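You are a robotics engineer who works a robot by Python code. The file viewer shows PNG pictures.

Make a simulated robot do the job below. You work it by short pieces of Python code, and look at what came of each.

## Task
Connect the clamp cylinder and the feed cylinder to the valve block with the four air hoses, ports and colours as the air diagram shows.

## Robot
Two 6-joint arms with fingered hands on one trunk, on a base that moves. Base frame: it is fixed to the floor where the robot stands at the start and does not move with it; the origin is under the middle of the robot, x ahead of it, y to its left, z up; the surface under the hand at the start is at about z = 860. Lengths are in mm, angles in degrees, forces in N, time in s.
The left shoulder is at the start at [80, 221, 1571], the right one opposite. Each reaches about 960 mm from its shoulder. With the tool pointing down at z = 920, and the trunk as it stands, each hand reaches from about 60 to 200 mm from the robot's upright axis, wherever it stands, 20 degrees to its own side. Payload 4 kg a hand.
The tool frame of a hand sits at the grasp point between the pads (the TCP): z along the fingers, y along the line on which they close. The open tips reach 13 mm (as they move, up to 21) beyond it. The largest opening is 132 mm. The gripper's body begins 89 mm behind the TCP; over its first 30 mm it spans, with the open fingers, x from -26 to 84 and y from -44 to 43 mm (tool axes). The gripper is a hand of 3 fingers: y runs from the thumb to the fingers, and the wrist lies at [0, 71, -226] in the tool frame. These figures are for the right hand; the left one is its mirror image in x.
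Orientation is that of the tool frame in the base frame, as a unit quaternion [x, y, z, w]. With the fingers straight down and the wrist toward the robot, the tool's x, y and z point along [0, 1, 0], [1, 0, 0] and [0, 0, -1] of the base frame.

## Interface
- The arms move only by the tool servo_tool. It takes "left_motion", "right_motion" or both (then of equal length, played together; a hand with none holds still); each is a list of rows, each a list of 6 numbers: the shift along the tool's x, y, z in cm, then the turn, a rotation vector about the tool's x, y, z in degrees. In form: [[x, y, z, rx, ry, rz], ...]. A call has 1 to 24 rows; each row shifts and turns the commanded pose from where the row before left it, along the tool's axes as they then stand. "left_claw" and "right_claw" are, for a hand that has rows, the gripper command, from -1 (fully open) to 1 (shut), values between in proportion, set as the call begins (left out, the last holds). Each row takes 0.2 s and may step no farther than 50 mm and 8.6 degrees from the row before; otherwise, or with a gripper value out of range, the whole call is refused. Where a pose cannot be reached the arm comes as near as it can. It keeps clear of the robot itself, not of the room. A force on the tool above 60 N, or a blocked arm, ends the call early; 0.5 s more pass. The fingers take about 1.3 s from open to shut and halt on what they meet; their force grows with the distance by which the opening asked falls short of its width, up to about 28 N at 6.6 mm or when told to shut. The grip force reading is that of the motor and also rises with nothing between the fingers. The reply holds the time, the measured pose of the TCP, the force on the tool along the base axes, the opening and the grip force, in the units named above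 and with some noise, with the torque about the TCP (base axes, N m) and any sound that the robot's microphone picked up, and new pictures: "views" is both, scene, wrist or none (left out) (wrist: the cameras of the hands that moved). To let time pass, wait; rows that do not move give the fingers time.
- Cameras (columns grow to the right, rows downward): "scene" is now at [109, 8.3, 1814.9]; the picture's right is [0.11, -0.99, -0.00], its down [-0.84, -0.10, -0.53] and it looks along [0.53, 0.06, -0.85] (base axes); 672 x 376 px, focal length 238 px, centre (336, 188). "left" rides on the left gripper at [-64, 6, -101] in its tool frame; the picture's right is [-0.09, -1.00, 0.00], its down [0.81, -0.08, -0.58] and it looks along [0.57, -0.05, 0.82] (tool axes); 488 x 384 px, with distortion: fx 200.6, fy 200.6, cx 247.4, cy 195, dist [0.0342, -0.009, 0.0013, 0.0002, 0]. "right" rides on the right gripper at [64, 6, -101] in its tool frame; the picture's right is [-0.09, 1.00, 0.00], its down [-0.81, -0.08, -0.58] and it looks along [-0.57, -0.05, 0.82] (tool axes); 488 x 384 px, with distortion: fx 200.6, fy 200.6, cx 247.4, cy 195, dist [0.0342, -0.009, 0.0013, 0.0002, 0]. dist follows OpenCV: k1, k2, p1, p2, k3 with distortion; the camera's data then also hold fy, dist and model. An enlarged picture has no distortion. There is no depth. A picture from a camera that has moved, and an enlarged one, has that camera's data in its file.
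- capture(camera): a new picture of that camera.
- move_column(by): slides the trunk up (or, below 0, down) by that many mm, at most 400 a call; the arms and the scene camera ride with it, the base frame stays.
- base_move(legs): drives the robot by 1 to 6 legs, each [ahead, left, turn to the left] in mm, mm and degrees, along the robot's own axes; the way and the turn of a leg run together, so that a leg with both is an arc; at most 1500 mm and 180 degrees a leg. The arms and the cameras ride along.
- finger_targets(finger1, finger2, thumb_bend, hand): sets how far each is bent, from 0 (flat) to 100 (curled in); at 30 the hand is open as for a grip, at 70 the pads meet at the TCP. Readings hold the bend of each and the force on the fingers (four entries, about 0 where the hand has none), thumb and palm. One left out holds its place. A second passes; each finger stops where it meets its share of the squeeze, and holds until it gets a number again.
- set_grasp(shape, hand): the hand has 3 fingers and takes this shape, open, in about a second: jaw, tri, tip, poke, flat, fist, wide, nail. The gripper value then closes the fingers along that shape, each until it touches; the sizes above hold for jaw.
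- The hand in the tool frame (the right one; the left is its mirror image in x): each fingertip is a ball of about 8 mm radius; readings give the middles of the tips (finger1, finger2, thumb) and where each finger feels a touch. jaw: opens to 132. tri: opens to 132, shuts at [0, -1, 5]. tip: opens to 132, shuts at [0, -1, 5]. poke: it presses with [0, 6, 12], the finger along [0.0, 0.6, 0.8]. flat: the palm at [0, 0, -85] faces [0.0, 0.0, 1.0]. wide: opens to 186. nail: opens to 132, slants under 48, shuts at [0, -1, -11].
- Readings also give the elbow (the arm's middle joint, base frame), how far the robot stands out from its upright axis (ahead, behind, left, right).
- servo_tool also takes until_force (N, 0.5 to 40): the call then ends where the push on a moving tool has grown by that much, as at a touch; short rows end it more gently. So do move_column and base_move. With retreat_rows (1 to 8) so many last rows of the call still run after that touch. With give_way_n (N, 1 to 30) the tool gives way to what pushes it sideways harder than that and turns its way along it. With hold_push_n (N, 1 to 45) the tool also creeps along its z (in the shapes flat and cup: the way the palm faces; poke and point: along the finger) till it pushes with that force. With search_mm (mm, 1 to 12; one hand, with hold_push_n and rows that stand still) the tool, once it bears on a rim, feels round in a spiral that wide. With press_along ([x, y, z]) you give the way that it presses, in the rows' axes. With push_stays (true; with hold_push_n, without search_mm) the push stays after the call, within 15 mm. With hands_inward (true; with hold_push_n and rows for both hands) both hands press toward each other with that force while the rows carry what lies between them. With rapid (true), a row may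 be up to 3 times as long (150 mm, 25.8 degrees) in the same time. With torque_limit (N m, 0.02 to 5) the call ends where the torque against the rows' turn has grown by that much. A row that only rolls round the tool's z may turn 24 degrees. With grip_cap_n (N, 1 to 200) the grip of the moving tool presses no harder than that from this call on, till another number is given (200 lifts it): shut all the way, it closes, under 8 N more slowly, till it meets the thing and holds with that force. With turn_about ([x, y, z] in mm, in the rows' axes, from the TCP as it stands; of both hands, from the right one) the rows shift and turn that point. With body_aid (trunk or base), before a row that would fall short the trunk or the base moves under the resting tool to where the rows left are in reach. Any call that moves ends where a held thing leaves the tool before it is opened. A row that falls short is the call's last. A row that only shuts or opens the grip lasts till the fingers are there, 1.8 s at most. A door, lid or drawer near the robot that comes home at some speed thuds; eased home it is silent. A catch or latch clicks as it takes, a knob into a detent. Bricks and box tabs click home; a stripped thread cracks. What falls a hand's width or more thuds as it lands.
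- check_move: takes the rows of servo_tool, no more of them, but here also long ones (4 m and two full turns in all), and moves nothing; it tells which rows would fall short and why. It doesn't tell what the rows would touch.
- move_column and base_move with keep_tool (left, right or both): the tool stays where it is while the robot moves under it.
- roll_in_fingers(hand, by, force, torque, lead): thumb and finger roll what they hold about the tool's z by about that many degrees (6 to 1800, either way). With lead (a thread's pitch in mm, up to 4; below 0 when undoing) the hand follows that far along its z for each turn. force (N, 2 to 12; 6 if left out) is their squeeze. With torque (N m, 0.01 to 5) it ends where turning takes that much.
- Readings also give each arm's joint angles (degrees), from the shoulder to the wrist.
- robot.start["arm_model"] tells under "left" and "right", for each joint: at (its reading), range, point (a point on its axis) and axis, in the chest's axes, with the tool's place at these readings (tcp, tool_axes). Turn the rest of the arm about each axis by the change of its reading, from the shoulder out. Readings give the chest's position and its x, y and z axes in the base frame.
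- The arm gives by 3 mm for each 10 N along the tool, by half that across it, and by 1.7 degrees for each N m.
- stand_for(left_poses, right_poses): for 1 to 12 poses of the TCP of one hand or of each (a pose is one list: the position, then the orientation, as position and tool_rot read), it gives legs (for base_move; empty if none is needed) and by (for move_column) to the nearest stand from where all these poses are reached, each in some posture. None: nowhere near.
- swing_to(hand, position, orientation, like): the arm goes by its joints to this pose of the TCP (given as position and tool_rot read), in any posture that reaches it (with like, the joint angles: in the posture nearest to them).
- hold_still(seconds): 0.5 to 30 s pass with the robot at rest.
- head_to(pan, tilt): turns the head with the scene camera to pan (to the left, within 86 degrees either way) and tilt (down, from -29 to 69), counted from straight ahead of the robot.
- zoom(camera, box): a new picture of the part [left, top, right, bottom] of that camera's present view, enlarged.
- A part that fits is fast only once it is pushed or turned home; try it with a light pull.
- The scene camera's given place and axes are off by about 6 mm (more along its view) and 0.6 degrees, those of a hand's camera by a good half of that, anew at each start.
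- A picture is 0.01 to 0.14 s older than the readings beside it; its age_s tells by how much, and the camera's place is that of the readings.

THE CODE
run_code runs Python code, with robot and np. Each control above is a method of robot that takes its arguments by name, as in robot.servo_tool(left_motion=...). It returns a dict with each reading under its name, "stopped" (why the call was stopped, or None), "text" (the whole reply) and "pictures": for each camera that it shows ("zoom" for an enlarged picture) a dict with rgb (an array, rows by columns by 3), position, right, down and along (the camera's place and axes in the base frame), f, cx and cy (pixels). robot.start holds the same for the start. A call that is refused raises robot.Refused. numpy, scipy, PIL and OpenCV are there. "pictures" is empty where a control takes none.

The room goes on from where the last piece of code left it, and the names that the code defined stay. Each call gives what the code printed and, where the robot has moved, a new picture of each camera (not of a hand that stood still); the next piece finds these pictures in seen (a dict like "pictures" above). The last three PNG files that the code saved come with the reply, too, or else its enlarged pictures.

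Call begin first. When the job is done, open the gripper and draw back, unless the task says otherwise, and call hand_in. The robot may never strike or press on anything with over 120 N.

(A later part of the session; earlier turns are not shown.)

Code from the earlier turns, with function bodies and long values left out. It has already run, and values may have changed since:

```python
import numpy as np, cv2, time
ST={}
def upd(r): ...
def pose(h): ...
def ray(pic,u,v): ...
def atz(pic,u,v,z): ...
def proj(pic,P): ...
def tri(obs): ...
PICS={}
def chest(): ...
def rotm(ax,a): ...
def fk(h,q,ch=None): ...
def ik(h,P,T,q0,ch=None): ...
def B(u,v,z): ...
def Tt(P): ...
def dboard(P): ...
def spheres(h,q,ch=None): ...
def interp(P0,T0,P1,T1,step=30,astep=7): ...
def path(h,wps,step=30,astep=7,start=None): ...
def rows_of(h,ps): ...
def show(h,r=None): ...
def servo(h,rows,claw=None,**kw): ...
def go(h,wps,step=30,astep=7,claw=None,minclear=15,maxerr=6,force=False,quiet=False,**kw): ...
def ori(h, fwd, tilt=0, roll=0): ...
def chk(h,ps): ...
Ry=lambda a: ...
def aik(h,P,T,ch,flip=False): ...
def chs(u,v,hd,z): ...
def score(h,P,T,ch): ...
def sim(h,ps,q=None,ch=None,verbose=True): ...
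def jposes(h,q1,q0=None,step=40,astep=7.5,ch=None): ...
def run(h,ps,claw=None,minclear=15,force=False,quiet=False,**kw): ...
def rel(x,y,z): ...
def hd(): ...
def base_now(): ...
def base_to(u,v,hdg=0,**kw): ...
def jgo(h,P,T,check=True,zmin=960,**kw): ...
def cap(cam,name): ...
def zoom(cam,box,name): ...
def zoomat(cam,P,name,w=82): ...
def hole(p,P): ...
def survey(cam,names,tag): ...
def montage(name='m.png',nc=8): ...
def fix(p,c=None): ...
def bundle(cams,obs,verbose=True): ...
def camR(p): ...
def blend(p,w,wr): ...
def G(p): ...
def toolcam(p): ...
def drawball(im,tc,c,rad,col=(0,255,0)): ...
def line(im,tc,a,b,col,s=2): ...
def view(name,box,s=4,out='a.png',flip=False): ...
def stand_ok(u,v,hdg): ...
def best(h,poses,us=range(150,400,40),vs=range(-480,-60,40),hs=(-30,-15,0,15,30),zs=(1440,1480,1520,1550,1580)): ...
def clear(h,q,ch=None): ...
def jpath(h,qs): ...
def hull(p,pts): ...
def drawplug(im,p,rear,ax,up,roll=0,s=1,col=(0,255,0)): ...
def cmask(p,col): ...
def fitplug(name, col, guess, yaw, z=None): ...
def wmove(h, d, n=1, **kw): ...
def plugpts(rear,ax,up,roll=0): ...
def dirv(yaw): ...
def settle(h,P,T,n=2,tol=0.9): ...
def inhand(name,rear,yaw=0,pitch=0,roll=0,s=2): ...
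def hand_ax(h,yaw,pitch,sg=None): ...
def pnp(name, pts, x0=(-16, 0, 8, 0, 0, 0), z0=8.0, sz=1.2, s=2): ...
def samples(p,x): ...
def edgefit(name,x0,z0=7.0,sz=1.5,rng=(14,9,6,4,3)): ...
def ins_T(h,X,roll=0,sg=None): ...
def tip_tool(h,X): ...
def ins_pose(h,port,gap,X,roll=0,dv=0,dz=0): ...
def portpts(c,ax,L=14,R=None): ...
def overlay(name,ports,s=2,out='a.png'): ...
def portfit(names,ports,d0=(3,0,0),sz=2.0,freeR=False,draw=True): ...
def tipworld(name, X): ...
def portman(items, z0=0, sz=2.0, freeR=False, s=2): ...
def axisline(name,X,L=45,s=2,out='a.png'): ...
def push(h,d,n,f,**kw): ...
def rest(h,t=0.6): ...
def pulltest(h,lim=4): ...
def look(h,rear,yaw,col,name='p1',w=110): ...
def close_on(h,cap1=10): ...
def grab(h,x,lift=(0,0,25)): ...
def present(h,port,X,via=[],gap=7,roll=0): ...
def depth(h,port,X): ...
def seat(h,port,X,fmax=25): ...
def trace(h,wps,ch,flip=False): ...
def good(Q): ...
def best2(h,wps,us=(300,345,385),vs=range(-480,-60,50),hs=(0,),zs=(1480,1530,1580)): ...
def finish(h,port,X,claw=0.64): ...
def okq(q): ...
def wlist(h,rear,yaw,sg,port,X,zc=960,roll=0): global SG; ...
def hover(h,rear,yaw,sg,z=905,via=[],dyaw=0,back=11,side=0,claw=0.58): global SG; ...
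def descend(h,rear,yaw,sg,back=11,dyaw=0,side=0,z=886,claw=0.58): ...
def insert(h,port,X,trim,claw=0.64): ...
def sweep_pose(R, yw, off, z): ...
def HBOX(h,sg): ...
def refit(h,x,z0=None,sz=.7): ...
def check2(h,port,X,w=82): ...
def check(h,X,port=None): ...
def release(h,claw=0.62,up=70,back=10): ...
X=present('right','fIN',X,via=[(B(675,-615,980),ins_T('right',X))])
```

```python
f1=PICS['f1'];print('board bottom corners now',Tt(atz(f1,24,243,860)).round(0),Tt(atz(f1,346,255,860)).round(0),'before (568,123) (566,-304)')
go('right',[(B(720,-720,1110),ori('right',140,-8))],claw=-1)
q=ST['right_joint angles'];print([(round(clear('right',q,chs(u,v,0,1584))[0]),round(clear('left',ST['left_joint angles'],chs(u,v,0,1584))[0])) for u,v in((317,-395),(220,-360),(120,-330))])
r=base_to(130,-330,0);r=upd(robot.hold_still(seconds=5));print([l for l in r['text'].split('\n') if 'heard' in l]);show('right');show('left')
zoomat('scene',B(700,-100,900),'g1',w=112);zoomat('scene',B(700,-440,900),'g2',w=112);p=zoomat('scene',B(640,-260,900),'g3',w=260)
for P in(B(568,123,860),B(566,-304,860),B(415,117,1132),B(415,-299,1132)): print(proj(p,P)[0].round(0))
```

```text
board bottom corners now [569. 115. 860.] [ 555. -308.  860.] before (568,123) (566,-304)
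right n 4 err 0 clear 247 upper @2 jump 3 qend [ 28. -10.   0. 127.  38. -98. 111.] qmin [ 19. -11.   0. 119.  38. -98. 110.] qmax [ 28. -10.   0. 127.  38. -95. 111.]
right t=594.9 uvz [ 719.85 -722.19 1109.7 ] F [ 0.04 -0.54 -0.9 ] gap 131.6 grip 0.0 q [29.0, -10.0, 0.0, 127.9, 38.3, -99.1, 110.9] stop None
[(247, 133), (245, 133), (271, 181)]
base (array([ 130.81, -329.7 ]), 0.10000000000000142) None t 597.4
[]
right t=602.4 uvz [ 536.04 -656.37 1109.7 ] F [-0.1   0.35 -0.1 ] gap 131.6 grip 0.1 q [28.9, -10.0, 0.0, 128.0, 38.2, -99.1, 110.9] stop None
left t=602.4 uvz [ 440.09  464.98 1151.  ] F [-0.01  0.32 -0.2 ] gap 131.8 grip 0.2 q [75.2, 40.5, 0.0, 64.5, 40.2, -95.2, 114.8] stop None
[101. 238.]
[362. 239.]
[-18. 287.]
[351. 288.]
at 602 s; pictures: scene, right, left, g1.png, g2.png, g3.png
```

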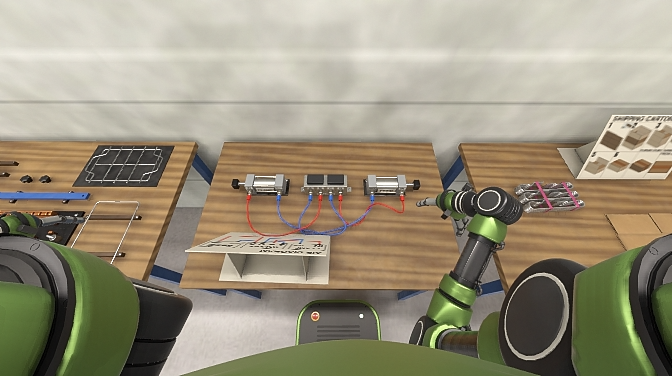

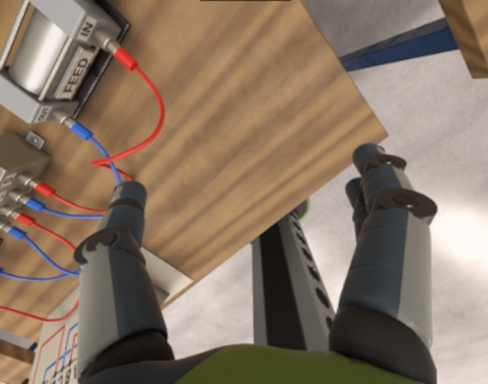

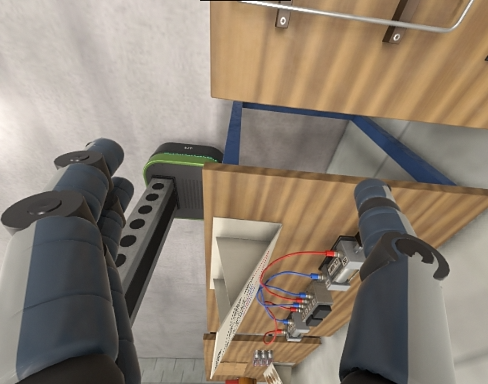

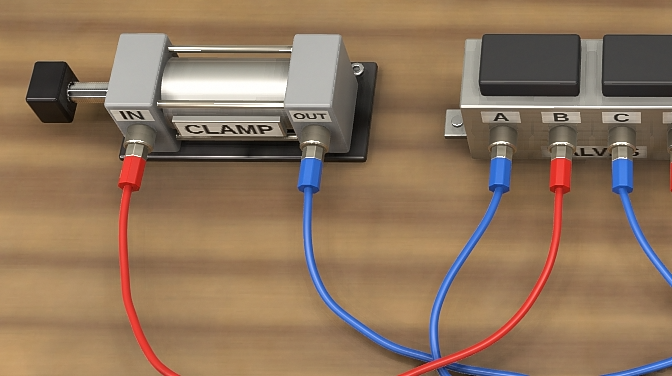

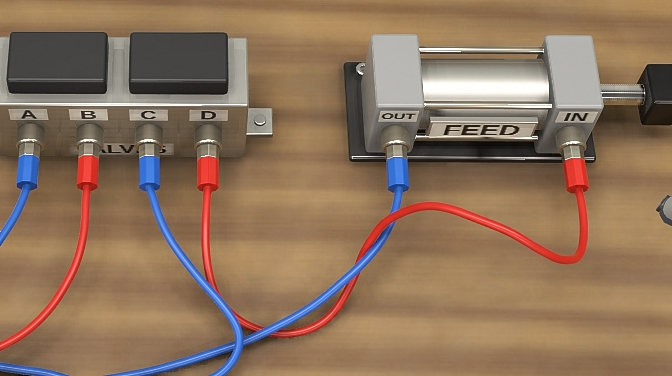

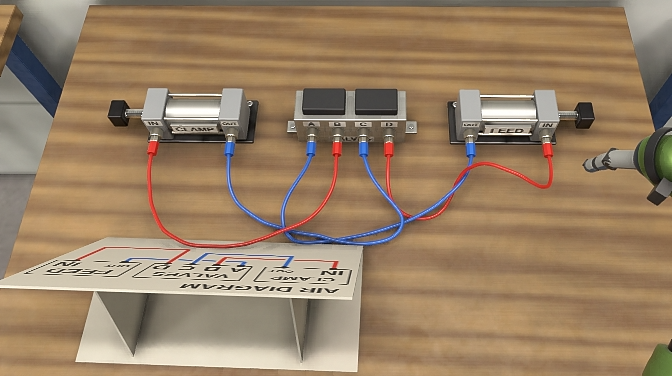

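```python
g3=PICS['g3'];a,b=Tt(atz(g3,107,237,860)),Tt(atz(g3,364,247,860));print(a.round(0),b.round(0),'turn',np.degrees(np.arctan2((a-b)[0],(a-b)[1]))-np.degrees(np.arctan2(2,427)))
r=upd(robot.hold_still(seconds=15));print([l for l in r['text'].split('\n') if 'heard' in l])
p=zoomat('scene',B(640,-260,900),'g4',w=260)
d=np.abs(cv2.GaussianBlur(p['rgb'].astype(float),(0,0),1)-cv2.GaussianBlur(g3['rgb'].astype(float),(0,0),1)).max(2);print('changed pixels',(d>25).sum())
```

```text
[569. 113. 860.] [ 553. -307.  860.] turn 1.940030731014946
[]
changed pixels 0
at 617 s; pictures: scene, g4.png
```

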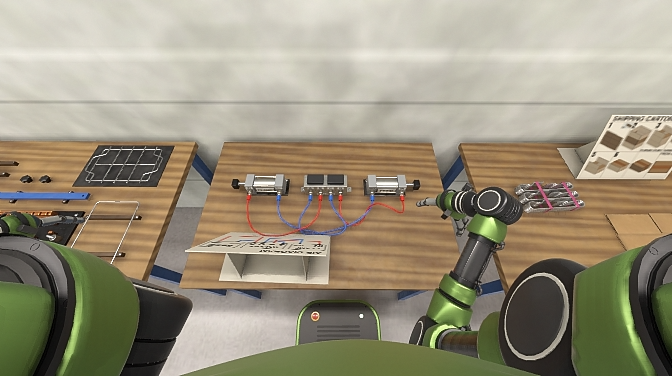

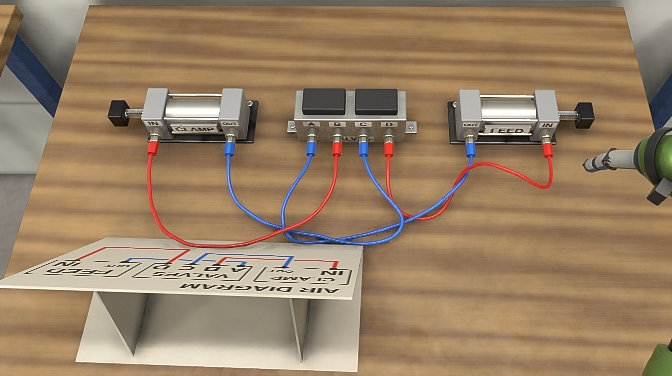

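Request:
hand_in()

```text
Handed in.
```

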